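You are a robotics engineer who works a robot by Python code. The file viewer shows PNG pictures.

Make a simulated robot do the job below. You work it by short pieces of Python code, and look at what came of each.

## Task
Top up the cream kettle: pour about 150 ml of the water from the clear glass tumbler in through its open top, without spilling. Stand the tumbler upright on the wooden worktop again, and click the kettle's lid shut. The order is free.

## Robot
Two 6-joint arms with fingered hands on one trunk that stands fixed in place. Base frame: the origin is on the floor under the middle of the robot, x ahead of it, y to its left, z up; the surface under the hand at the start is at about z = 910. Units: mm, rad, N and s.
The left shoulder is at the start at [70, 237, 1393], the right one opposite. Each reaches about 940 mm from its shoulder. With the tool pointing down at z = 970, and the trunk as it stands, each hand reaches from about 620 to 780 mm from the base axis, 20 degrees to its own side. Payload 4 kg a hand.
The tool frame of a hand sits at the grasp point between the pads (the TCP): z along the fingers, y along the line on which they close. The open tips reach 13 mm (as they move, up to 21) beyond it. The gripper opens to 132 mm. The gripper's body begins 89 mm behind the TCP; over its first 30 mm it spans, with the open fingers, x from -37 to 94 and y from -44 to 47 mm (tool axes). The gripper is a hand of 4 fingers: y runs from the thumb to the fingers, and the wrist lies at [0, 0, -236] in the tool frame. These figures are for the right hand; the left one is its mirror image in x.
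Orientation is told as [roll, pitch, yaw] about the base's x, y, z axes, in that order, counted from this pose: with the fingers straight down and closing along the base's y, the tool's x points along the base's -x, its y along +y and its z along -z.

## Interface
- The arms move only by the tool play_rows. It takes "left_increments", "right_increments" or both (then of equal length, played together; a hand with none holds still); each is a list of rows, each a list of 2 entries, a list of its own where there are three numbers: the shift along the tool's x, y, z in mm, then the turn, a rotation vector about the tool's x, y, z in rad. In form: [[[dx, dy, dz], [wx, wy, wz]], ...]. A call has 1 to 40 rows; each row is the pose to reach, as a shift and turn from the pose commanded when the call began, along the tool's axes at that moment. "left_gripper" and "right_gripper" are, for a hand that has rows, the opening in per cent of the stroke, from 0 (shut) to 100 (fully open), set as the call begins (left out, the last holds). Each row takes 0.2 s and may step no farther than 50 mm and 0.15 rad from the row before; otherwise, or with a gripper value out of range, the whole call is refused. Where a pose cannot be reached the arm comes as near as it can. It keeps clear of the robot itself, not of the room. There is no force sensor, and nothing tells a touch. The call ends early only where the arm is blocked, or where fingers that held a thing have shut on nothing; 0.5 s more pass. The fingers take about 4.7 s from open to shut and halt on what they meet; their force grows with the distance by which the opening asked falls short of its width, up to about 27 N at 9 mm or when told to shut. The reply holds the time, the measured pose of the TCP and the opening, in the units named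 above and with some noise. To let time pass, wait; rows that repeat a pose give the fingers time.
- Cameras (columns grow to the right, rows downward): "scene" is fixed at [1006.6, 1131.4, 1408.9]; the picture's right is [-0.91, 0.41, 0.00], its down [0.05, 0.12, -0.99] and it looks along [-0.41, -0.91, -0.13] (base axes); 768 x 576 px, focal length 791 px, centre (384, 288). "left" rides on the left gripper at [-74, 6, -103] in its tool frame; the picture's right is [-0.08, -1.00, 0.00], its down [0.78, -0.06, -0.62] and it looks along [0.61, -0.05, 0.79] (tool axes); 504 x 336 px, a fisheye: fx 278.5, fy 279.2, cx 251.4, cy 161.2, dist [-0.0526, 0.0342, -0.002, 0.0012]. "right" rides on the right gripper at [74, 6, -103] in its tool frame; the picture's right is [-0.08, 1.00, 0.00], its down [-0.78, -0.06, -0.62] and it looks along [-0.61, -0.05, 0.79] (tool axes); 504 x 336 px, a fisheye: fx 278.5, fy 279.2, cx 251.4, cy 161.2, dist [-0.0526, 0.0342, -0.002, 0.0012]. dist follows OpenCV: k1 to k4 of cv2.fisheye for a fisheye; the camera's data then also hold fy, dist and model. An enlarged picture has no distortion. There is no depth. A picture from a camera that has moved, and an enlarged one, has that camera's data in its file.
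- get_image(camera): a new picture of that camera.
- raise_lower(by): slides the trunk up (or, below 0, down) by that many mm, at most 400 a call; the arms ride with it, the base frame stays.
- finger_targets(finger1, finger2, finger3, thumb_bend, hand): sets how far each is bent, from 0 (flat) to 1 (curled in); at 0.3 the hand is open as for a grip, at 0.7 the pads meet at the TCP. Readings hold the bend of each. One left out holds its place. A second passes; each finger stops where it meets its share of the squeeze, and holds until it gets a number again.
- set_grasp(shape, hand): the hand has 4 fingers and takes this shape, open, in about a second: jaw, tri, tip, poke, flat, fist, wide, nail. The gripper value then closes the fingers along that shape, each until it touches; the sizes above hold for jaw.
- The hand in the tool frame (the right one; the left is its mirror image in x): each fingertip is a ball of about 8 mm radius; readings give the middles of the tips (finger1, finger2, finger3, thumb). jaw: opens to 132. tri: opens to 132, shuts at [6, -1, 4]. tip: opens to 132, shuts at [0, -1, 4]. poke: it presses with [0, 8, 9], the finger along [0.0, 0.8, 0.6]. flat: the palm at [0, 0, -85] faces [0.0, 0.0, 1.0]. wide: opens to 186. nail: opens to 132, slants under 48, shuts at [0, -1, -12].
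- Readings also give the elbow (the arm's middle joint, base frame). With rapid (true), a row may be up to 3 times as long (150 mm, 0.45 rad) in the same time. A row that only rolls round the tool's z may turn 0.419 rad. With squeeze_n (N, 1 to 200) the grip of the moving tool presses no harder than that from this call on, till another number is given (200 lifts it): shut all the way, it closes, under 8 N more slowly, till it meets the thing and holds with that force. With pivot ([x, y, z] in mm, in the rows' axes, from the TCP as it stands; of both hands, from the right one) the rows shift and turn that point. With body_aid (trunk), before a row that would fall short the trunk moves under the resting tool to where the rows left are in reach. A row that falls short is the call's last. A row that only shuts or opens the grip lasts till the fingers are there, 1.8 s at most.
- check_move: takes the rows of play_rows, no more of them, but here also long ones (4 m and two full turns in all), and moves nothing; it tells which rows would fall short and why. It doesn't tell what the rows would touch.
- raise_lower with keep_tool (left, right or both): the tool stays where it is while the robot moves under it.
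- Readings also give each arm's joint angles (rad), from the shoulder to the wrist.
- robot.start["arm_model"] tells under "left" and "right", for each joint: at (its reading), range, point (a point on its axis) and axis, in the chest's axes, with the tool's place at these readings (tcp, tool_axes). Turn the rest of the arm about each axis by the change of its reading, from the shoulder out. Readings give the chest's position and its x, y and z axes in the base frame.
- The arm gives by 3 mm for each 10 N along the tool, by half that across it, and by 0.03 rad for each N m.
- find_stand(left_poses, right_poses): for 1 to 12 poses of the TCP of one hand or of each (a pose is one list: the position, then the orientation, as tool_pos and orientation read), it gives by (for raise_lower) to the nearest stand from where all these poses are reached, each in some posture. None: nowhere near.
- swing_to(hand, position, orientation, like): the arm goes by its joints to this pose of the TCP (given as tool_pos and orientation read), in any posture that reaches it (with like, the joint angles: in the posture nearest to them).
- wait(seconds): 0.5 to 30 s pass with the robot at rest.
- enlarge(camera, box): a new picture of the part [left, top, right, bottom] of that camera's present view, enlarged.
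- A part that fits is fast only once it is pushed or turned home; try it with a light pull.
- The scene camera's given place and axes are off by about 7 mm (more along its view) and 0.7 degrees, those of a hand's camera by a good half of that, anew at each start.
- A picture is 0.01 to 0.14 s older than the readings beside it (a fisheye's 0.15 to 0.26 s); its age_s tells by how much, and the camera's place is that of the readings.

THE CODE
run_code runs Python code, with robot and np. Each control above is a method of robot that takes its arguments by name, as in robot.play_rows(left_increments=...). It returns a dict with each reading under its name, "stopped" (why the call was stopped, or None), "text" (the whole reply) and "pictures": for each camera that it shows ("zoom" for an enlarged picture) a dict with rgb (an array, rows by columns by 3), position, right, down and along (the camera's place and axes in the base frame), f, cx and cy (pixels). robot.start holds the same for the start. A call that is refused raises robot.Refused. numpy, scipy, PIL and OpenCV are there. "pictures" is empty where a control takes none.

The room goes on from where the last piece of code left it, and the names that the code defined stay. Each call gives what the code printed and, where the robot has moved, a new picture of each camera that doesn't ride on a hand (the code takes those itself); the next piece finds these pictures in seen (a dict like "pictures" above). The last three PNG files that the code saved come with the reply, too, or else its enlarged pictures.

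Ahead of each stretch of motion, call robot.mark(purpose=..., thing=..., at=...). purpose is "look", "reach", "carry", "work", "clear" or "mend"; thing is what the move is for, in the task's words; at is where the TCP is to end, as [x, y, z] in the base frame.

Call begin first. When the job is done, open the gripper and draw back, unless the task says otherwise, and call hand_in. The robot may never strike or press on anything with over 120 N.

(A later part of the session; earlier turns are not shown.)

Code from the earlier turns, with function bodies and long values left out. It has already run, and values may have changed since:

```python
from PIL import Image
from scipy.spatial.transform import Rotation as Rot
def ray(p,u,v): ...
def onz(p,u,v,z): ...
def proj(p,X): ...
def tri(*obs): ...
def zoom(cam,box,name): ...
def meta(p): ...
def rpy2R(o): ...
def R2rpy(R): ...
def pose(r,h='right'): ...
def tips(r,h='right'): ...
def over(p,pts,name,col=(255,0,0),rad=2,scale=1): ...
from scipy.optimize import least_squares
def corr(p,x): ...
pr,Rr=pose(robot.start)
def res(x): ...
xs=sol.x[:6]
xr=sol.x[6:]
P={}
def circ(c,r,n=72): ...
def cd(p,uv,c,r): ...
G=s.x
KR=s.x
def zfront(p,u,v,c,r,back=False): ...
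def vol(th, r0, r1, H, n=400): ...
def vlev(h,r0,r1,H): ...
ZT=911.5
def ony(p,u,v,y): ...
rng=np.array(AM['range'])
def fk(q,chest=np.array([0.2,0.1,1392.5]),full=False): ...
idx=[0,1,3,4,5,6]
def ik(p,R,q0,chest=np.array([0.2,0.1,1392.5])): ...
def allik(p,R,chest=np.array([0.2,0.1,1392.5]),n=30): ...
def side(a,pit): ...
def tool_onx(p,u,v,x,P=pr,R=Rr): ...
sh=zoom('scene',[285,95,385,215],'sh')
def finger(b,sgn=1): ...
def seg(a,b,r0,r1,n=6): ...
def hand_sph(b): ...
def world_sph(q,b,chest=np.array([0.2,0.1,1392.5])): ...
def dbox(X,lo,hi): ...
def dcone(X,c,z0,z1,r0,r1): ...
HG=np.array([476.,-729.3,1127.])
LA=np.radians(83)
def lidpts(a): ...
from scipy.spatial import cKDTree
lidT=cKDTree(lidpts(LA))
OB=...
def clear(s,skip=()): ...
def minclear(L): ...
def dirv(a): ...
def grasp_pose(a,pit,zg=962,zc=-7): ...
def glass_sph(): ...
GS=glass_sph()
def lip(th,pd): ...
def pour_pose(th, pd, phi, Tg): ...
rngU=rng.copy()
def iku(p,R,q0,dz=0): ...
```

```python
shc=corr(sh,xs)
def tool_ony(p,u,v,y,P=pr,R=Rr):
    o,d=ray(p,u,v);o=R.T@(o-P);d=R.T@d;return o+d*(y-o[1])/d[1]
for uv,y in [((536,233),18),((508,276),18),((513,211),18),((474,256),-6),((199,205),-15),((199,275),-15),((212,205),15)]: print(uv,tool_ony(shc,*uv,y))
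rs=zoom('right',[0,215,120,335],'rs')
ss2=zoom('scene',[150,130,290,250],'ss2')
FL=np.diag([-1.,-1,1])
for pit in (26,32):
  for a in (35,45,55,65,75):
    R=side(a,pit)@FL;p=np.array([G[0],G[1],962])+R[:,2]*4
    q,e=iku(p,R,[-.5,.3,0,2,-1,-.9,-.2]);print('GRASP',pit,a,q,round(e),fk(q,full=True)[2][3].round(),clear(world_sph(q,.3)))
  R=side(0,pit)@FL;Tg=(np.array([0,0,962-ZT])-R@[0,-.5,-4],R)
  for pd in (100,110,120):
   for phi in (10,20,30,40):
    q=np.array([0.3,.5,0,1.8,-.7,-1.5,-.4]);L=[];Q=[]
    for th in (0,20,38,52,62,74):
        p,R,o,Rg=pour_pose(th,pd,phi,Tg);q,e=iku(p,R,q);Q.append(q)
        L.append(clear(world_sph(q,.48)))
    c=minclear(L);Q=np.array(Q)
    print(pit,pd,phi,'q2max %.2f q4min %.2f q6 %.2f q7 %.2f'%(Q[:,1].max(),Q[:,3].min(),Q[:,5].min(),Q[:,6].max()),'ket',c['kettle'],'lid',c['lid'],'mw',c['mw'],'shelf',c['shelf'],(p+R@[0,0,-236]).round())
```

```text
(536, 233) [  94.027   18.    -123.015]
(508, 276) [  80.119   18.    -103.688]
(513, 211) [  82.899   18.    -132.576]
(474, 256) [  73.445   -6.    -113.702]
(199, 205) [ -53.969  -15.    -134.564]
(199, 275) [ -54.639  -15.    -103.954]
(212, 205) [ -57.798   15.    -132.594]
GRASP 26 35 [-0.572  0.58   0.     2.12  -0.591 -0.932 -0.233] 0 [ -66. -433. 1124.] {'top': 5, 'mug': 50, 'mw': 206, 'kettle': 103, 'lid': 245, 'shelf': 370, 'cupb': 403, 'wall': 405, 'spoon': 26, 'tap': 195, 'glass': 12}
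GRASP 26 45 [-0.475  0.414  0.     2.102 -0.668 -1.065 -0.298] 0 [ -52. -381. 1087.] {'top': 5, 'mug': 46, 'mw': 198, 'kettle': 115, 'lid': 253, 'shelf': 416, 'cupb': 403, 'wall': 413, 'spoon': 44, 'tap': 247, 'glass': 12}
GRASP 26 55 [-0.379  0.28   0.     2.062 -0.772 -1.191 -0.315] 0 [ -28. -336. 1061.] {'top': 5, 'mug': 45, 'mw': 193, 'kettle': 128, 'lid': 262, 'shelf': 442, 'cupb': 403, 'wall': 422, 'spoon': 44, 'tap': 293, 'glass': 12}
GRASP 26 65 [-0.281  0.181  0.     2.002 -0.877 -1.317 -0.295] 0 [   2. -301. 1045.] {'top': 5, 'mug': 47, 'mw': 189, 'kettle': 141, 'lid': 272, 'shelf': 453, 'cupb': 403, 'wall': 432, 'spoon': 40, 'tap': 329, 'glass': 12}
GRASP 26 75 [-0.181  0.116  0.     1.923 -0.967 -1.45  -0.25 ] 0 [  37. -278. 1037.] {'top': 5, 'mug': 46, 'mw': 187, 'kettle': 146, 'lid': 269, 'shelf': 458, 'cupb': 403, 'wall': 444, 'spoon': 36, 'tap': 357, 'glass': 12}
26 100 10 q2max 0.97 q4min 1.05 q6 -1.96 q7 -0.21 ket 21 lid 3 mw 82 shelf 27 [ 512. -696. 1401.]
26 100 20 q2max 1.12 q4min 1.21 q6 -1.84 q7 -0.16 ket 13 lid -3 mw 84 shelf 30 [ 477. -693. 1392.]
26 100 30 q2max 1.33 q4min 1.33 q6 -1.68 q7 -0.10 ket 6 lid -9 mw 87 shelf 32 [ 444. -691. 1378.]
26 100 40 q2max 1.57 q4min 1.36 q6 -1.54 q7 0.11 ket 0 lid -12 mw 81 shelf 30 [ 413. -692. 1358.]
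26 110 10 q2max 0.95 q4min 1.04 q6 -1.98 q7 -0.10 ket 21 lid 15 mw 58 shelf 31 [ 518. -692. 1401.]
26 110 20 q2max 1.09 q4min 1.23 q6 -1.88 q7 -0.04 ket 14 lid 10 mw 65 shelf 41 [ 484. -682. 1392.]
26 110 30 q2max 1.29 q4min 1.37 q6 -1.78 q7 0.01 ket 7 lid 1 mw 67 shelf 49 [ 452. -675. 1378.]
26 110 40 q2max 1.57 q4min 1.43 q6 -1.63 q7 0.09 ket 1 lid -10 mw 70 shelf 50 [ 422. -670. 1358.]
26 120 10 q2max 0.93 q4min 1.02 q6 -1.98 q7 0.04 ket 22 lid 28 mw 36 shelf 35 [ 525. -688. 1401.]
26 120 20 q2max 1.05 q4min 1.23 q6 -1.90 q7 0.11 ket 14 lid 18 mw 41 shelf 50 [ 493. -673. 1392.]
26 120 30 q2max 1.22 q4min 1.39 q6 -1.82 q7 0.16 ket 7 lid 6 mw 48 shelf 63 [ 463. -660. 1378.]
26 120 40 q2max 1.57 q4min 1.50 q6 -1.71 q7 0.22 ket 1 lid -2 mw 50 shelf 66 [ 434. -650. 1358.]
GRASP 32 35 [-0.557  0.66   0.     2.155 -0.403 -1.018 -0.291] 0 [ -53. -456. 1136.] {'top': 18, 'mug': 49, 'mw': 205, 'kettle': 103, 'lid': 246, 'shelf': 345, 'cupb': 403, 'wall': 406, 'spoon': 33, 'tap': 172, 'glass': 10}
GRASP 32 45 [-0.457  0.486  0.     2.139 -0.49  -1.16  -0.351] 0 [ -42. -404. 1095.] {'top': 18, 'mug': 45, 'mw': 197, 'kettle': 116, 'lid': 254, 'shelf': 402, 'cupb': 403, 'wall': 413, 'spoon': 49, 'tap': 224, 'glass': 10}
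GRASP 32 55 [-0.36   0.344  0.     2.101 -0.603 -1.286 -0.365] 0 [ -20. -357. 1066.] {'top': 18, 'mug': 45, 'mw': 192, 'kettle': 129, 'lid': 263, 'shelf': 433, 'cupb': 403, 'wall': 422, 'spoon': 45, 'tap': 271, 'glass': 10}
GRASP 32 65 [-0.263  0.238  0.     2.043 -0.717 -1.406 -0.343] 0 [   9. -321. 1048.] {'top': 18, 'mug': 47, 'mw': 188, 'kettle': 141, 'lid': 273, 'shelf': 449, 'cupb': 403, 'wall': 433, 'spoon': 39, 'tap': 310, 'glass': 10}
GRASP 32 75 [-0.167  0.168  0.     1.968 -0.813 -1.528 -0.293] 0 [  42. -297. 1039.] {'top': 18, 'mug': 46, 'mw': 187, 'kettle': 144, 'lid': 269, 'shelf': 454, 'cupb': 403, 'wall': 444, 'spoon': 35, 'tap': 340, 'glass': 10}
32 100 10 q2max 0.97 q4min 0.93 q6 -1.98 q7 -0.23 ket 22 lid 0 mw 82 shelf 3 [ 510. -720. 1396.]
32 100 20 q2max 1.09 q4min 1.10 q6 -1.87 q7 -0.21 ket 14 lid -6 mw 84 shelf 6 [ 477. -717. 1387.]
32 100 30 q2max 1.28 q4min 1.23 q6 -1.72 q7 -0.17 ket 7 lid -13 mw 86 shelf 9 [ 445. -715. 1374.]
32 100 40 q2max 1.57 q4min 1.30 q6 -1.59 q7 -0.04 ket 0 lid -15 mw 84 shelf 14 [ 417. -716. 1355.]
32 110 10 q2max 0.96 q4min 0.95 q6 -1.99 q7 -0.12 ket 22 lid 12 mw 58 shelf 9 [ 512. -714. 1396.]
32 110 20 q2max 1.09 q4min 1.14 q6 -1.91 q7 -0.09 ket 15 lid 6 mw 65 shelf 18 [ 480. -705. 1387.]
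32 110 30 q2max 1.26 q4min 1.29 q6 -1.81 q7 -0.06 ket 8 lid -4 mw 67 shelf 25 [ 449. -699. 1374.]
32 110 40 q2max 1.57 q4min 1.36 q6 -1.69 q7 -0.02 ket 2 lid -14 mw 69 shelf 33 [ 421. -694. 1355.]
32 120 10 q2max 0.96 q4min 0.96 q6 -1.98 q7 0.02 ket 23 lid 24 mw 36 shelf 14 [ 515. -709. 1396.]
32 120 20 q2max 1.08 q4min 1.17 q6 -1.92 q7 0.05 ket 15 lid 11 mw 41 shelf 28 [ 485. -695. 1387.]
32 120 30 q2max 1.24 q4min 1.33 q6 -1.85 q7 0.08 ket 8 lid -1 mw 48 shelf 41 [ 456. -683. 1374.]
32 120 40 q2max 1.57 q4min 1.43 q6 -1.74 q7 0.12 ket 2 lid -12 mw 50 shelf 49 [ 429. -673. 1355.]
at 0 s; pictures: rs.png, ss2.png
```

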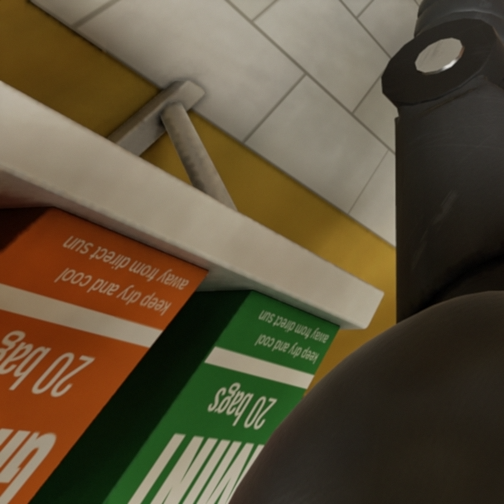

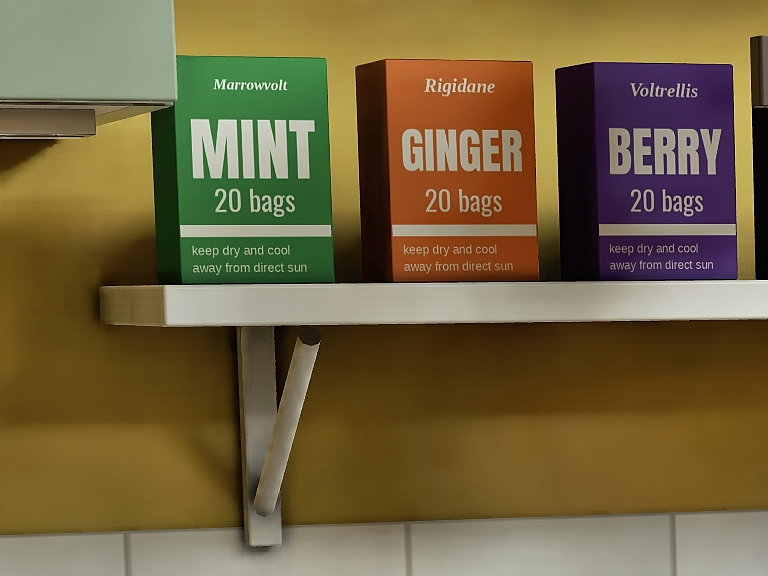

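```python
ss2c=corr(ss2,xs);rsc=corr(rs,xr)
print(tri((ss2c,164,286),(rsc,367,328)),tri((ss2c,164,325),(rsc,383,294)),tri((ss2c,333,283),(rsc,341,323)),tri((ss2c,539,281),(rsc,209,269)))
qs=np.array(robot.start['right_joint angles'])
def gp(a,pit,zg=962,zc=-5):
    R=side(a,pit)@FL;return np.array([G[0],G[1],zg])-R@[0,-.5,zc],R
for a,back,up in [(60,80,30),(60,100,60),(70,90,40)]:
    p,R=gp(a,28);pp=p-R[:,2]*back+[0,0,up]
    q,e=iku(pp,R,[-.5,.3,0,2,-1,-.9,-.2]);print(a,back,up,pp,q)
    for t in np.linspace(0,1,11):
        qq=qs+(q-qs)*t;P_,R_,J=fk(qq,full=True);c=clear(world_sph(qq,.3));k=min(c,key=c.get)
        u=(pp-pr)/np.linalg.norm(pp-pr);d=P_-pr;s_=np.clip(d@u,0,np.linalg.norm(pp-pr))
        print('  ',round(t,1),P_.round(),round(np.linalg.norm(d-s_*u)),J[3].round(),k,c[k])
```

```text
(array([ 698.432, -748.87 , 1420.692]), [0.4, 0.4]) (array([ 699.027, -750.267, 1402.33 ]), [0.6, 0.6]) (array([ 626.524, -710.708, 1427.62 ]), [6.7, 6.7]) (array([ 530.14 , -697.383, 1429.94 ]), [8.9, 8.9])
60 80 30 [ 399.814 -412.195 1027.21 ] [-0.385 -0.034  0.     2.31  -0.932 -1.298 -0.59 ]
   0.0 [ 425. -492. 1392.] 1 [  83. -515. 1620.] cupb 57
   0.1 [ 482. -452. 1317.] 66 [  96. -559. 1550.] cupb 98
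   0.2 [ 528. -402. 1268.] 128 [ 102. -586. 1472.] shelf 127
   0.3 [ 565. -357. 1245.] 181 [ 101. -595. 1389.] mw 91
   0.4 [ 592. -331. 1239.] 217 [  92. -585. 1307.] mw 68
   0.5 [ 606. -330. 1238.] 230 [  76. -557. 1230.] mw 65
   0.6 [ 606. -351. 1229.] 219 [  55. -513. 1163.] mw 74
   0.7 [ 587. -384. 1202.] 187 [  31. -454. 1109.] mug 95
   0.8 [ 546. -416. 1154.] 139 [   6. -384. 1071.] glass 88
   0.9 [ 482. -429. 1092.] 77 [ -17. -306. 1051.] glass 65
   1.0 [ 400. -412. 1027.] 0 [ -36. -224. 1049.] glass 50
60 100 60 [ 390.985 -396.902 1066.6  ] [-0.375 -0.168  0.     2.42  -0.984 -1.29  -0.748]
   0.0 [ 425. -492. 1392.] 1 [  83. -515. 1620.] cupb 57
   0.1 [ 480. -448. 1312.] 66 [  96. -561. 1546.] cupb 102
   0.2 [ 524. -391. 1262.] 128 [ 102. -588. 1462.] shelf 125
   0.3 [ 557. -339. 1241.] 183 [ 100. -595. 1375.] mw 94
   0.4 [ 581. -306. 1242.] 222 [  91. -580. 1289.] mw 77
   0.5 [ 594. -300. 1250.] 236 [  74. -546. 1209.] mw 83
   0.6 [ 593. -320. 1251.] 224 [  53. -494. 1142.] mw 98
   0.7 [ 574. -357. 1233.] 188 [  28. -426. 1090.] mw 122
   0.8 [ 534. -393. 1191.] 136 [   5. -348. 1057.] top 94
   0.9 [ 471. -411. 1131.] 73 [ -16. -263. 1044.] top 97
   1.0 [ 391. -397. 1067.] 0 [ -30. -177. 1053.] glass 79
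70 90 40 [ 407.293 -399.099 1041.905] [-0.252 -0.2    0.     2.246 -1.132 -1.379 -0.598]
   0.0 [ 425. -492. 1392.] 1 [  83. -515. 1620.] cupb 57
   0.1 [ 487. -457. 1319.] 67 [  94. -562. 1545.] cupb 101
   0.2 [ 540. -410. 1274.] 130 [ 100. -589. 1461.] shelf 124
   0.3 [ 581. -369. 1256.] 184 [ 101. -594. 1372.] mw 85
   0.4 [ 611. -345. 1256.] 221 [  95. -579. 1285.] mw 70
   0.5 [ 626. -347. 1259.] 234 [  85. -543. 1205.] mw 75
   0.6 [ 623. -370. 1253.] 221 [  71. -489. 1136.] mw 82
   0.7 [ 600. -403. 1225.] 188 [  54. -419. 1083.] mw 79
   0.8 [ 555. -430. 1175.] 140 [  37. -339. 1050.] mug 83
   0.9 [ 488. -432. 1108.] 79 [  23. -253. 1037.] glass 80
   1.0 [ 407. -399. 1042.] 0 [  13. -165. 1045.] glass 62
at 0 s; pictures: none, as the robot has not moved
```

```python
OB['shelf']=lambda X:np.minimum(dbox(X,[-400,-960,1401],[700,-749,1421]),dbox(X,[-400,-960,1401],[700,-775,1530]))
def simswing(pp,R,show=False):
    q,e=iku(pp,R,[-.5,.3,0,2,-1,-.9,-.2]);L=[];dv=[]
    for t in np.linspace(0,1,21):
        qq=qs+(q-qs)*t;P_,R_,J=fk(qq,full=True);L.append(clear(world_sph(qq,.3)))
        u=(pp-pr)/np.linalg.norm(pp-pr);d=P_-pr;s_=np.clip(d@u,0,np.linalg.norm(pp-pr));dv.append(np.linalg.norm(d-s_*u))
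    return q,round(max(dv)),minclear(L),J[3].round()
for a,pit,back,up in [(35,27,75,10),(40,27,75,10),(45,27,75,10),(40,35,75,10),(45,35,75,10),(50,40,75,10)]:
    p,R=gp(a,pit);pp=p-R[:,2]*back+[0,0,up];print(a,pit,pp,*simswing(pp,R))
OFF=np.array([7.,3,0])
def lip(th,pd):
    s=np.interp(th,[0,20,38,60,80],[-5,18,36,42,42])
    h=np.interp(th,[0,20,38,45,52,60,73,80],[103,80,54,46,39,33,25,24])
    d=dirv(pd);return np.array([KR[0],KR[1],KR[2]+h])+OFF-d*(60-s)
for dz in (0,40):
 ch=np.array([0.2,0.1,1392.5+dz])
 for pit in (27,):
  R=side(0,pit)@FL;Tg=(np.array([0,0,963-ZT])-R@[0,-.5,-5],R)
  for pd in (112,118,124):
   for phi in (18,24,30):
    q=np.array([0.3,.5,0,1.8,-.7,-1.5,-.4]);L=[];Q=[]
    for th in (0,20,38,52,62,75):
        p,R,o,Rg=pour_pose(th,pd,phi,Tg);q,e=iku(p,R,q,dz);Q.append(q)
        L.append(clear(world_sph(q,.48,ch)))
    c=minclear(L);Q=np.array(Q)
    print(dz,pit,pd,phi,'q2max %.2f q4min %.2f q6 %.2f q7 %.2f'%(Q[:,1].max(),Q[:,3].min(),Q[:,5].min(),Q[:,6].max()),'ket',c['kettle'],'lid',c['lid'],'mw',c['mw'],'shelf',c['shelf'],(p+R@[0,0,-236]).round())
```

```text
35 27 [ 381.688 -433.611 1003.779] [-0.742  0.591  0.     2.365 -0.625 -1.067 -0.236] 214 {'top': 51, 'mug': 74, 'mw': 94, 'kettle': 154, 'lid': 169, 'shelf': 102, 'cupb': 57, 'wall': 303, 'spoon': 68, 'tap': 85, 'glass': 5} [-108. -436. 1152.]
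40 27 [ 385.035 -429.32  1003.779] [-0.666  0.425  0.     2.356 -0.662 -1.101 -0.354] 218 {'top': 51, 'mug': 64, 'mw': 83, 'kettle': 156, 'lid': 169, 'shelf': 102, 'cupb': 57, 'wall': 303, 'spoon': 67, 'tap': 93, 'glass': 8} [-107. -384. 1117.]
45 27 [ 388.743 -425.338 1003.779] [-0.596  0.281  0.     2.339 -0.722 -1.135 -0.436] 220 {'top': 51, 'mug': 55, 'mw': 73, 'kettle': 158, 'lid': 169, 'shelf': 103, 'cupb': 57, 'wall': 303, 'spoon': 67, 'tap': 99, 'glass': 10} [ -97. -336. 1090.]
40 35 [ 388.888 -432.554 1012.15 ] [-0.619  0.617  0.     2.417 -0.394 -1.299 -0.344] 227 {'top': 71, 'mug': 63, 'mw': 75, 'kettle': 154, 'lid': 175, 'shelf': 102, 'cupb': 57, 'wall': 303, 'spoon': 76, 'tap': 91, 'glass': 17} [ -74. -444. 1137.]
45 35 [ 392.3   -428.895 1012.15 ] [-0.54   0.449  0.     2.4   -0.465 -1.349 -0.453] 229 {'top': 71, 'mug': 58, 'mw': 71, 'kettle': 155, 'lid': 175, 'shelf': 102, 'cupb': 57, 'wall': 303, 'spoon': 75, 'tap': 99, 'glass': 19} [ -69. -392. 1100.]
50 40 [ 398.407 -428.395 1016.995] [-0.425  0.427  0.     2.398 -0.385 -1.523 -0.493] 233 {'top': 77, 'mug': 53, 'mw': 80, 'kettle': 153, 'lid': 168, 'shelf': 102, 'cupb': 57, 'wall': 303, 'spoon': 80, 'tap': 105, 'glass': 25} [ -36. -385. 1083.]
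0 27 112 18 q2max 1.05 q4min 1.18 q6 -1.91 q7 -0.03 ket 16 lid 14 mw 56 shelf 21 [ 492. -687. 1392.]
0 27 112 24 q2max 1.15 q4min 1.27 q6 -1.86 q7 -0.00 ket 12 lid 7 mw 60 shelf 28 [ 473. -681. 1385.]
0 27 112 30 q2max 1.27 q4min 1.36 q6 -1.80 q7 0.02 ket 7 lid 0 mw 61 shelf 35 [ 454. -676. 1375.]
0 27 118 18 q2max 1.04 q4min 1.18 q6 -1.92 q7 0.06 ket 16 lid 18 mw 43 shelf 26 [ 496. -682. 1392.]
0 27 118 24 q2max 1.12 q4min 1.28 q6 -1.87 q7 0.08 ket 12 lid 10 mw 47 shelf 35 [ 478. -674. 1385.]
0 27 118 30 q2max 1.24 q4min 1.37 q6 -1.82 q7 0.11 ket 8 lid 3 mw 50 shelf 44 [ 460. -667. 1375.]
0 27 124 18 q2max 1.02 q4min 1.08 q6 -1.92 q7 0.16 ket 17 lid 21 mw 30 shelf 31 [ 501. -677. 1392.]
0 27 124 24 q2max 1.10 q4min 1.21 q6 -1.87 q7 0.19 ket 12 lid 14 mw 33 shelf 41 [ 484. -667. 1385.]
0 27 124 30 q2max 1.20 q4min 1.32 q6 -1.83 q7 0.22 ket 8 lid 8 mw 37 shelf 52 [ 466. -659. 1375.]
40 27 112 18 q2max 1.04 q4min 1.17 q6 -1.85 q7 -0.02 ket 16 lid 14 mw 56 shelf 21 [ 492. -687. 1392.]
40 27 112 24 q2max 1.13 q4min 1.26 q6 -1.80 q7 -0.00 ket 12 lid 7 mw 60 shelf 28 [ 473. -681. 1385.]
40 27 112 30 q2max 1.24 q4min 1.35 q6 -1.73 q7 0.02 ket 7 lid 0 mw 61 shelf 35 [ 454. -676. 1375.]
40 27 118 18 q2max 1.03 q4min 1.17 q6 -1.85 q7 0.05 ket 16 lid 18 mw 43 shelf 26 [ 496. -682. 1392.]
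40 27 118 24 q2max 1.11 q4min 1.27 q6 -1.81 q7 0.08 ket 12 lid 10 mw 47 shelf 35 [ 478. -674. 1385.]
40 27 118 30 q2max 1.21 q4min 1.36 q6 -1.76 q7 0.11 ket 8 lid 3 mw 50 shelf 44 [ 460. -667. 1375.]
40 27 124 18 q2max 1.01 q4min 1.03 q6 -1.85 q7 0.15 ket 17 lid 21 mw 30 shelf 31 [ 501. -677. 1392.]
40 27 124 24 q2max 1.09 q4min 1.16 q6 -1.81 q7 0.18 ket 12 lid 14 mw 33 shelf 41 [ 484. -667. 1385.]
40 27 124 30 q2max 1.18 q4min 1.28 q6 -1.77 q7 0.21 ket 8 lid 8 mw 37 shelf 52 [ 466. -659. 1375.]
at 0 s; pictures: none, as the robot has not moved
```

```python
PIT,PD,PHI,ZG,AG=24,118,20,966,42
R=side(0,PIT)@FL;Tg=(np.array([0,0,ZG-ZT])-R@[0,-.5,-5],R)
def P6(p,R): return [float(v) for v in (*p,*R2rpy(R))]
pg,Rg_=gp(AG,PIT,ZG)
poses=[P6(pg,Rg_)]
q=np.array([0.3,.5,0,1.8,-.7,-1.5,-.4])
for th in (0,20,38,45,52,62,70,75,80):
    p,R,o,Rg=pour_pose(th,PD,PHI,Tg);q,e=iku(p,R,q);poses.append(P6(p,R))
    g=GS.copy();g[:,:3]=g[:,:3]@Rg.T+o;c=clear(world_sph(q,.48));cg=clear(g)
    print(th,q,lip(th,PD),'hand',c['kettle'],c['lid'],c['mw'],c['shelf'],'glass',cg['kettle'],cg['lid'])
print(robot.find_stand(right_poses=poses)['text'])
for a,pit,back,z in [(42,24,15,1060),(42,18,20,1060),(38,15,20,1060),(35,15,30,1050),(42,15,30,1055),(42,10,30,1055)]:
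    R=side(a,pit)@FL;pp=np.array([G[0],G[1],z])-dirv(a)*back;print(a,pit,pp,*simswing(pp,R))
q,e=iku(pg,Rg_,[-.5,.3,0,2,-1,-.9,-.2]);print(q,clear(world_sph(q,.3)))
```

```text
0 [ 0.7    0.405  0.     1.303 -0.857 -1.768 -0.407] [ 574.71  -669.077 1226.922] hand 54 56 44 204 glass 18 69
20 [ 0.718  0.551  0.     1.375 -0.403 -1.885 -0.302] [ 563.912 -689.385 1203.922] hand 36 50 51 173 glass 19 51
38 [ 0.702  0.726  0.     1.387  0.076 -1.9   -0.128] [ 555.461 -705.278 1177.922] hand 18 42 58 137 glass 12 39
45 [ 0.694  0.791  0.     1.378  0.26  -1.881 -0.061] [ 554.565 -706.964 1169.922] hand 16 42 59 127 glass 12 38
52 [ 0.681  0.857  0.     1.361  0.444 -1.844 -0.001] [ 553.669 -708.649 1162.922] hand 15 40 61 117 glass 12 36
62 [ 0.658  0.951  0.     1.32   0.699 -1.771  0.059] [ 552.644 -710.576 1155.691] hand 15 32 65 84 glass 13 33
70 [ 0.634  1.018  0.     1.276  0.894 -1.701  0.084] [ 552.644 -710.576 1150.768] hand 17 24 68 56 glass 14 31
75 [ 0.619  1.056  0.     1.242  1.012 -1.657  0.086] [ 552.644 -710.576 1148.636] hand 18 18 69 37 glass 16 30
80 [ 0.606  1.09   0.     1.203  1.126 -1.617  0.079] [ 552.644 -710.576 1147.922] hand 21 13 71 19 glass 19 28
by: 0.0
42 24 [ 421.345 -459.757 1060.   ] [-0.549  0.655  0.     2.394 -0.532 -1.299 -0.29 ] 225 {'top': 100, 'mug': 67, 'mw': 72, 'kettle': 158, 'lid': 165, 'shelf': 102, 'cupb': 57, 'wall': 303, 'spoon': 107, 'tap': 94, 'glass': 41} [ -52. -455. 1134.]
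42 18 [ 417.629 -456.412 1060.   ] [-0.58   0.53   0.     2.363 -0.727 -1.176 -0.286] 220 {'top': 86, 'mug': 68, 'mw': 71, 'kettle': 163, 'lid': 170, 'shelf': 103, 'cupb': 57, 'wall': 303, 'spoon': 96, 'tap': 95, 'glass': 41} [ -73. -418. 1117.]
38 15 [ 416.732 -457.481 1060.   ] [-0.647  0.604  0.     2.347 -0.789 -1.101 -0.173] 213 {'top': 80, 'mug': 69, 'mw': 78, 'kettle': 160, 'lid': 167, 'shelf': 102, 'cupb': 57, 'wall': 303, 'spoon': 85, 'tap': 90, 'glass': 41} [ -83. -440. 1139.]
35 15 [ 407.917 -452.587 1050.   ] [-0.711  0.637  0.     2.341 -0.825 -1.046 -0.103] 208 {'top': 70, 'mug': 73, 'mw': 88, 'kettle': 156, 'lid': 165, 'shelf': 102, 'cupb': 57, 'wall': 303, 'spoon': 77, 'tap': 86, 'glass': 38} [ -94. -450. 1154.]
42 15 [ 410.198 -449.721 1055.   ] [-0.608  0.436  0.     2.342 -0.856 -1.089 -0.27 ] 216 {'top': 75, 'mug': 68, 'mw': 75, 'kettle': 165, 'lid': 166, 'shelf': 102, 'cupb': 57, 'wall': 303, 'spoon': 90, 'tap': 95, 'glass': 40} [ -90. -388. 1108.]
42 10 [ 410.198 -449.721 1055.   ] [-0.618  0.376  0.     2.293 -1.014 -1.004 -0.194] 211 {'top': 64, 'mug': 66, 'mw': 77, 'kettle': 165, 'lid': 160, 'shelf': 102, 'cupb': 57, 'wall': 303, 'spoon': 80, 'tap': 96, 'glass': 40} [ -98. -368. 1103.]
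[-0.507  0.446  0.     2.104 -0.694 -1.006 -0.263] {'top': 4, 'mug': 46, 'mw': 200, 'kettle': 111, 'lid': 247, 'shelf': 400, 'cupb': 403, 'wall': 410, 'spoon': 38, 'tap': 237, 'glass': 13}
at 0 s; pictures: scene
```

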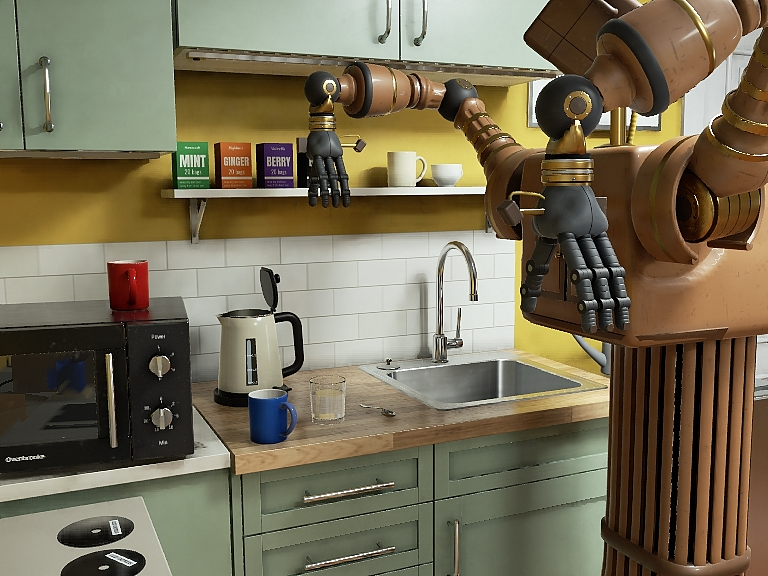

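```python
PIT,AG=26,40
pg,Rg_=gp(AG,PIT,ZG)
robot.mark(purpose='reach',thing='clear glass tumbler',at=[float(v) for v in pg])
R=side(37,16)@FL;pp=np.array([G[0],G[1],1050])-dirv(37)*30
q,dv,c,el=simswing(pp,R);print(q,dv,c)
try:
    r=robot.swing_to(hand='right',position=P6(pp,R)[:3],orientation=P6(pp,R)[3:],like=[float(v) for v in q])
    print(r['text'])
    R1=robot.get_image(camera='right')['pictures']['right'];r1=r
    Image.fromarray(R1['rgb']).resize((1008,672),Image.LANCZOS).save('right.png')
except robot.Refused as e: print('refused',e)
```

```text
[-0.679  0.589  0.     2.348 -0.801 -1.07  -0.165] 212 {'top': 72, 'mug': 70, 'mw': 84, 'kettle': 158, 'lid': 166, 'shelf': 102, 'cupb': 57, 'wall': 303, 'spoon': 82, 'tap': 88, 'glass': 38}
t: 5.3
left_tool_pos: [431.7, 370.5, 1270.7]
left_orientation: [-0.001, -0.002, 0.0]
left_opening: 131.9
left_shape: jaw
left_bend: [0.3, 0.3, 0.3, 0.3]
left_fingertips: [[-23.3, 73.2, 5.0], [-0.3, 73.7, 4.7], [23.8, 74.5, 4.8], [-0.4, -76.1, 4.5]]
left_joint angles: [-0.155, 2.475, 0.0, 2.093, -0.798, 1.023, -1.203]
left_elbow: [139.9, 459.7, 1667.9]
right_tool_pos: [407.7, -451.2, 1049.7]
right_orientation: [-0.002, -1.294, -0.642]
right_opening: 132.0
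right_shape: jaw
right_bend: [0.3, 0.3, 0.3, 0.3]
right_fingertips: [[23.1, 73.8, 5.0], [0.4, 73.8, 5.2], [-22.9, 73.5, 4.8], [-0.9, -75.3, 4.1]]
right_joint angles: [-0.679, 0.586, 0.0, 2.346, -0.805, -1.068, -0.166]
right_elbow: [-92.9, -432.9, 1139.6]
trunk travel left (down, up): [-875.0, 65.0]
chest position: [-3.1, 0.7, 1394.4]
chest axes: [[1.0, 0.0014, 0.0012], [-0.0014, 1.0, -0.0002], [-0.0012, 0.0002, 1.0]]
at 5 s; pictures: scene, right.png
```

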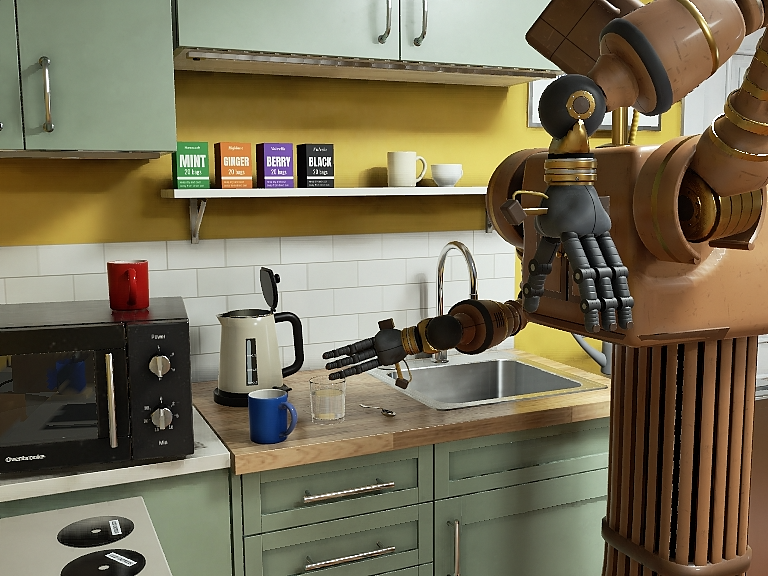

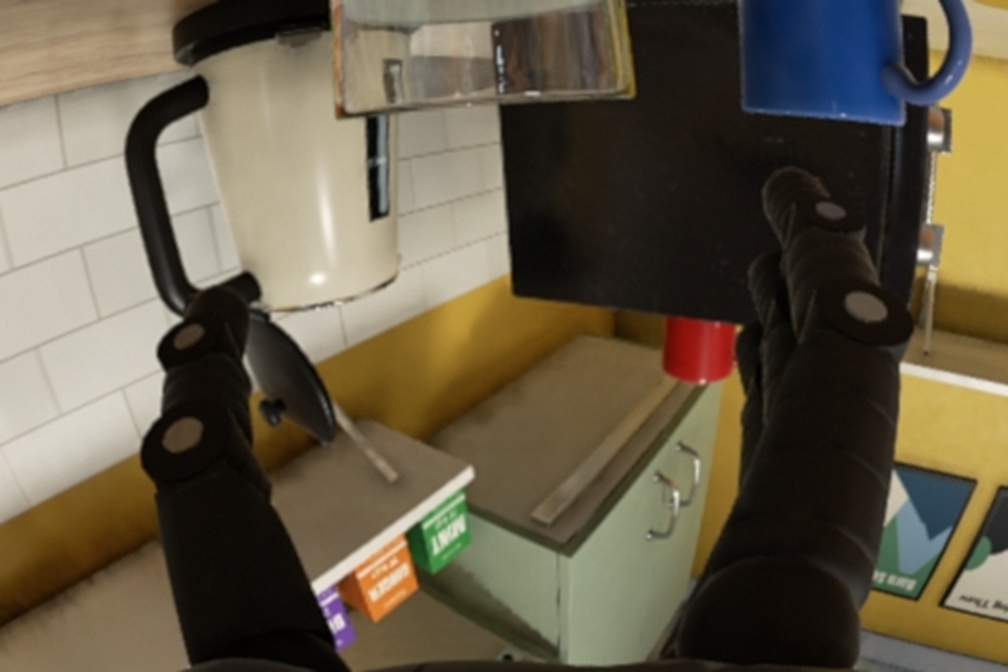

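```python
xt=np.r_[Rr.T@xr[:3],Rr.T@xr[3:]]
def hc(p,r):
    _,R=pose(r);return corr(p,np.r_[R@xt[:3],R@xt[3:]])
g1=zoom('right',[150,0,335,120],'g1');k1=zoom('right',[90,105,215,230],'k1')
over(hc(g1,r1),np.vstack([circ(G[:3],G[3]),circ([G[0],G[1],975],37)]),'g1',rad=1,scale=2)
over(hc(k1,r1),np.vstack([circ(KR[:3],KR[3]),P['knob'],P['lidnear'],P['lidfar'],P['hinge'],P['spout']]),'k1',rad=2,scale=2)
s1=zoom('scene',[300,305,470,430],'s1');over(corr(s1,xs),tips(r1),'s1')
```

```text
at 5 s; pictures: g1.png, k1.png, s1.png
```

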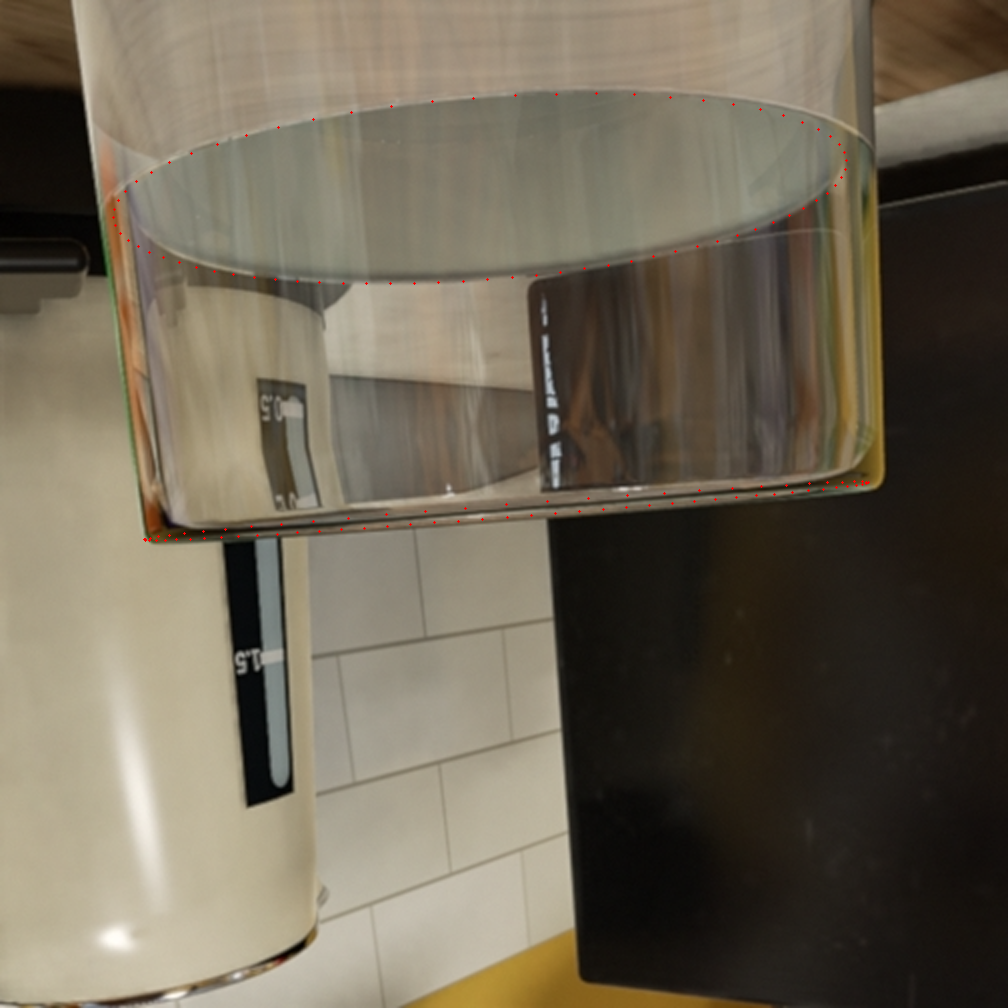

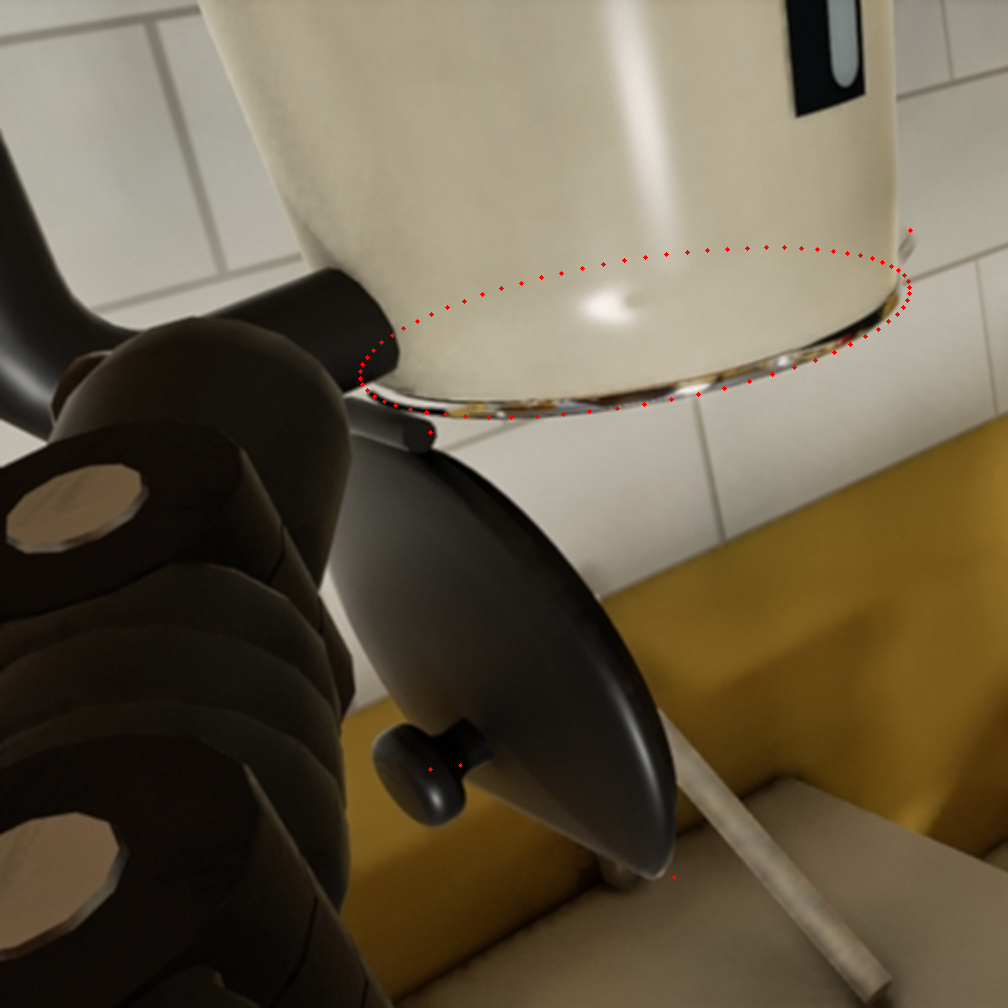

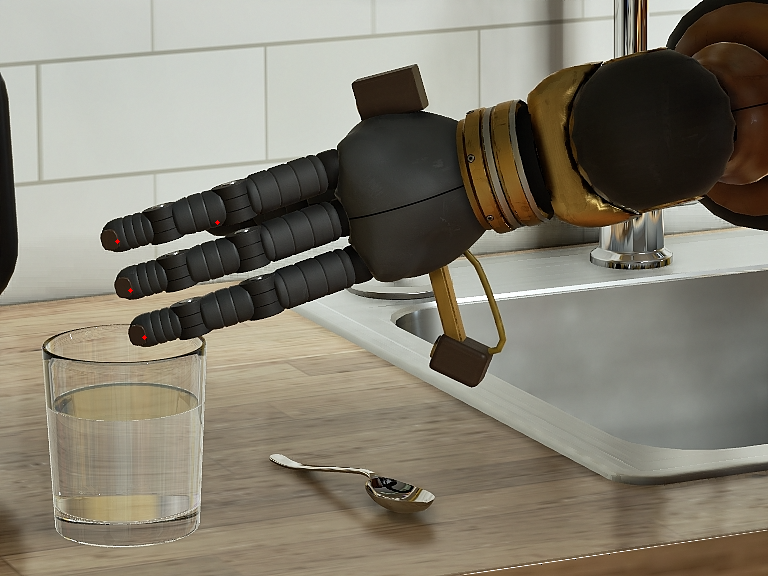

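```python
from scipy.spatial.transform import Slerp
CMD=[pp.copy(),side(37,16)@FL]
def torows(path,base=None):
    p0,R0_=base or CMD
    return [[[float(v) for v in R0_.T@(p-p0)],[float(v) for v in Rot.from_matrix(R0_.T@R).as_rotvec()]] for p,R in path]
def show(r):
    p,R=pose(r)
    print('t',r['t'],'stopped',r['stopped'],'pos',p,'err',p-CMD[0],Rot.from_matrix(R@CMD[1].T).as_rotvec(),'open',r['right_opening'],'bend',r['right_bend'],'\n tips',r['right_fingertips'],'\n q',r['right_joint angles'],'chest',r['chest position'])
def play(path,**k):
    global CMD,last
    r=robot.play_rows(right_increments=torows(path),**k);CMD=[path[-1][0].copy(),path[-1][1].copy()];last=r;show(r)
    if r['stopped']: print(r['text'])
    return r
def ease(n): t=np.arange(1,n+1)/n;return t*t*(3-2*t)
def line(a,b,n):
    s=Slerp([0,1],Rot.from_matrix([a[1],b[1]]));return [(a[0]+(b[0]-a[0])*t,s(t).as_matrix()) for t in ease(n)]
def sim(path,b,q=None,skip=()):
    q=np.array(last['right_joint angles']) if q is None else q;L=[];Q=[]
    for p,R in path:
        q,e=iku(p,R,q);Q.append(q);L.append(clear(world_sph(q,b),skip))
        if e>1: print('IK',e,p)
    Q=np.array(Q);print('qmin',Q.min(0),'qmax',Q.max(0),'dq',np.abs(np.diff(Q,axis=0)).max(0));print(minclear(L));return Q
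def hand(name='right'):
    r=robot.get_image(camera='right');p=r['pictures']['right']
    Image.fromarray(p['rgb']).resize((1008,672),Image.LANCZOS).save(name+'.png');return hc(p,last)
last=r1
G[:2]+=[0.2,0.4]
pg,Rg_=gp(AG,PIT,ZG)
path=line(CMD,(pg,Rg_),8);sim(path,.3)
print(robot.check_move(right_increments=torows(path))['text'])
r=play(path)
if not r['stopped'] and np.linalg.norm(pose(r)[0]-pg)<4:
    r=play([(pg,Rg_)]*2,right_gripper=0)
r2=r;H2=hand()
s2=zoom('scene',[290,335,430,440],'s2')
```

```text
qmin [-0.673  0.499  0.     2.122 -0.792 -1.067 -0.278] qmax [-0.521  0.584  0.     2.339 -0.616 -1.01  -0.17 ] dq [0.029 0.017 0.    0.042 0.034 0.011 0.021]
{'top': 9, 'mug': 46, 'mw': 201, 'kettle': 109, 'lid': 216, 'shelf': 357, 'cupb': 403, 'wall': 409, 'spoon': 36, 'tap': 194, 'glass': 13}
every row is in reach
right fingertips at the last pose, as now bent (base frame): [[480.0, -412.0, 941.0], [487.0, -418.0, 962.0], [495.0, -425.0, 982.0], [391.0, -532.0, 962.0]]
t 7.3 stopped None pos [ 435.4 -472.3  963.5] err [-1.056 -0.4   -0.308] [-0.005 -0.001 -0.   ] open 132.0 bend [0.3, 0.3, 0.3, 0.3] 
 tips [[23.1, 73.8, 5.0], [0.4, 73.8, 5.2], [-22.9, 73.5, 4.8], [-0.9, -75.3, 4.1]] 
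 q [-0.52, 0.496, 0.0, 2.117, -0.623, -1.005, -0.278] chest [0.5, -1.2, 1394.5]
t 11.5 stopped None pos [ 435.2 -472.5  963.7] err [-1.256 -0.6   -0.108] [-0.003 -0.001  0.001] open 64.7 bend [0.51, 0.51, 0.53, 0.5] 
 tips [[23.4, 39.8, 4.7], [0.1, 40.9, 4.6], [-23.2, 37.3, 5.4], [0.1, -43.8, 3.0]] 
 q [-0.522, 0.499, 0.0, 2.121, -0.62, -1.007, -0.276] chest [0.8, -1.5, 1394.5]
at 12 s; pictures: scene, right.png, s2.png
```

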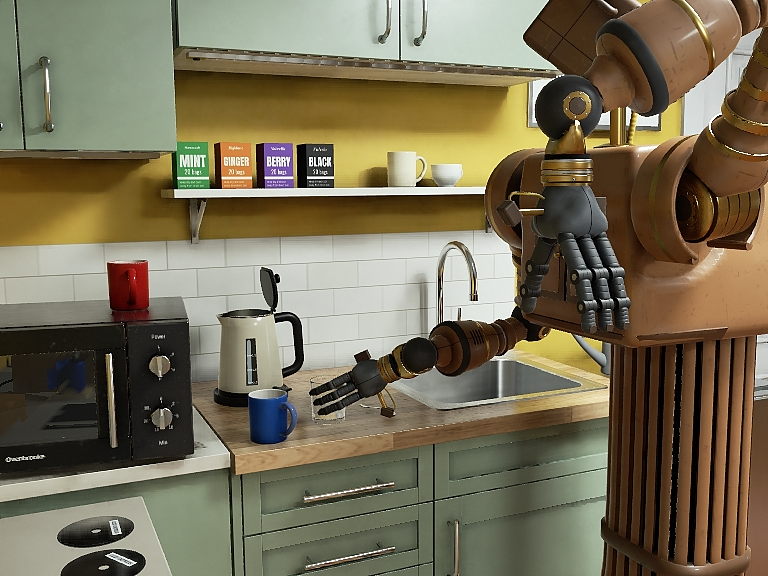

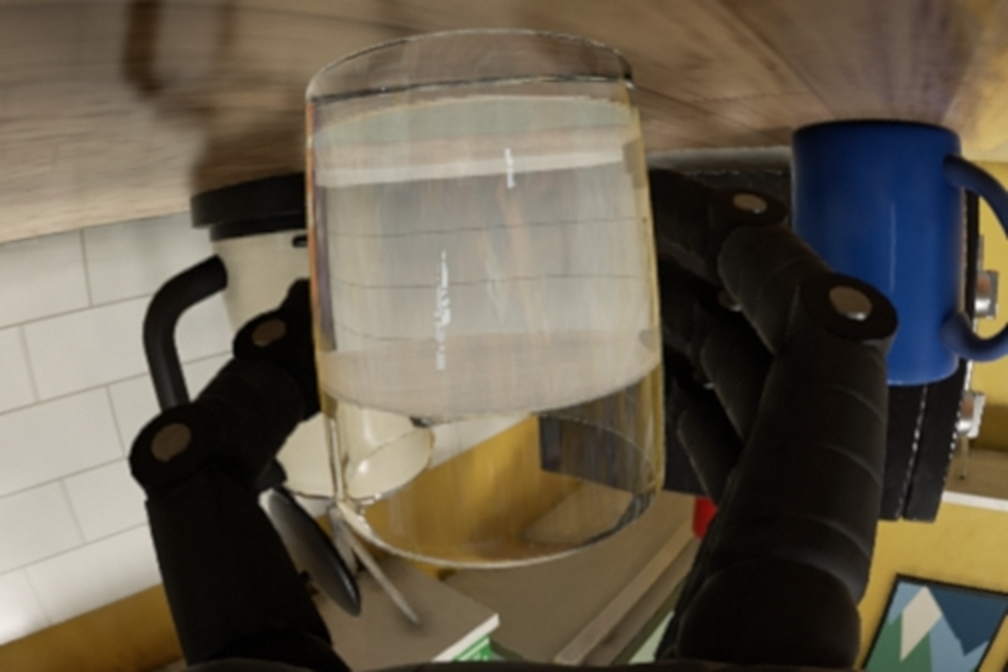

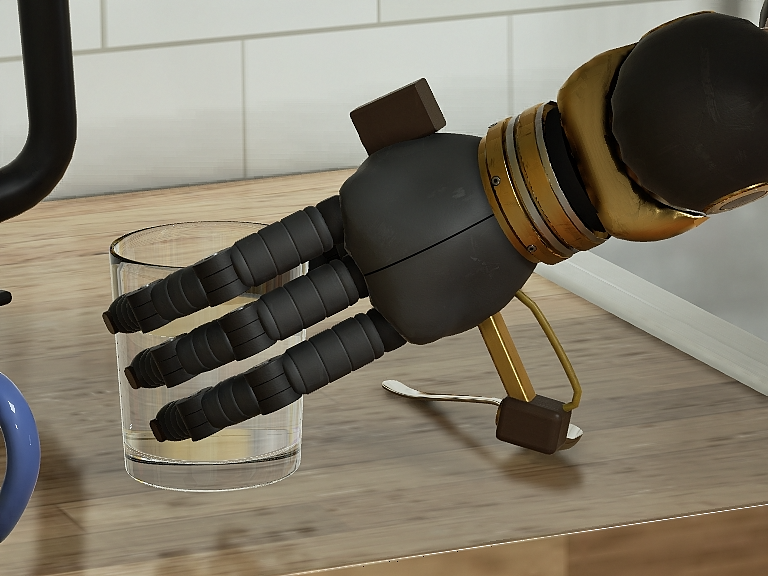

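```python
g2=zoom('right',[100,0,395,295],'g2');g2c=hc(g2,r2)
s2c=corr(s2,xs)
p2,R2=pose(r2)
for n,uv,x in [('f pip',(425,151),32.5),('f dip',(375,101),32),('t pip',(85,220.5),11),('t dip',(134,166),10.5)]:
    print(n,tool_onx(H2,*uv,x,p2,R2))
def gpts(o,Rg,lev=None):
    c=[circ([0,0,92.3],39.7),circ([0,0,1],35.3),circ([0,0,12.5],36)]
    if lev is not None: c.append(circ([0,0,lev],35.5+4.2*lev/92.5-1))
    return np.vstack(c)@Rg.T+o
over(g2c,gpts(np.array([G[0],G[1],ZT]),np.eye(3),63.5),'g2',rad=1,scale=2)
s2b=zoom('scene',[288,360,368,435],'s2b')
over(corr(s2b,xs),gpts(np.array([G[0],G[1],ZT]),np.eye(3),63.5),'s2b',rad=1)
```

```text
f pip [ 32.5    55.409 -48.532]
f dip [ 32.     51.776 -16.006]
t pip [ 11.    -56.325 -49.28 ]
t dip [ 10.5   -45.515 -18.242]
at 12 s; pictures: g2.png, s2b.png
```

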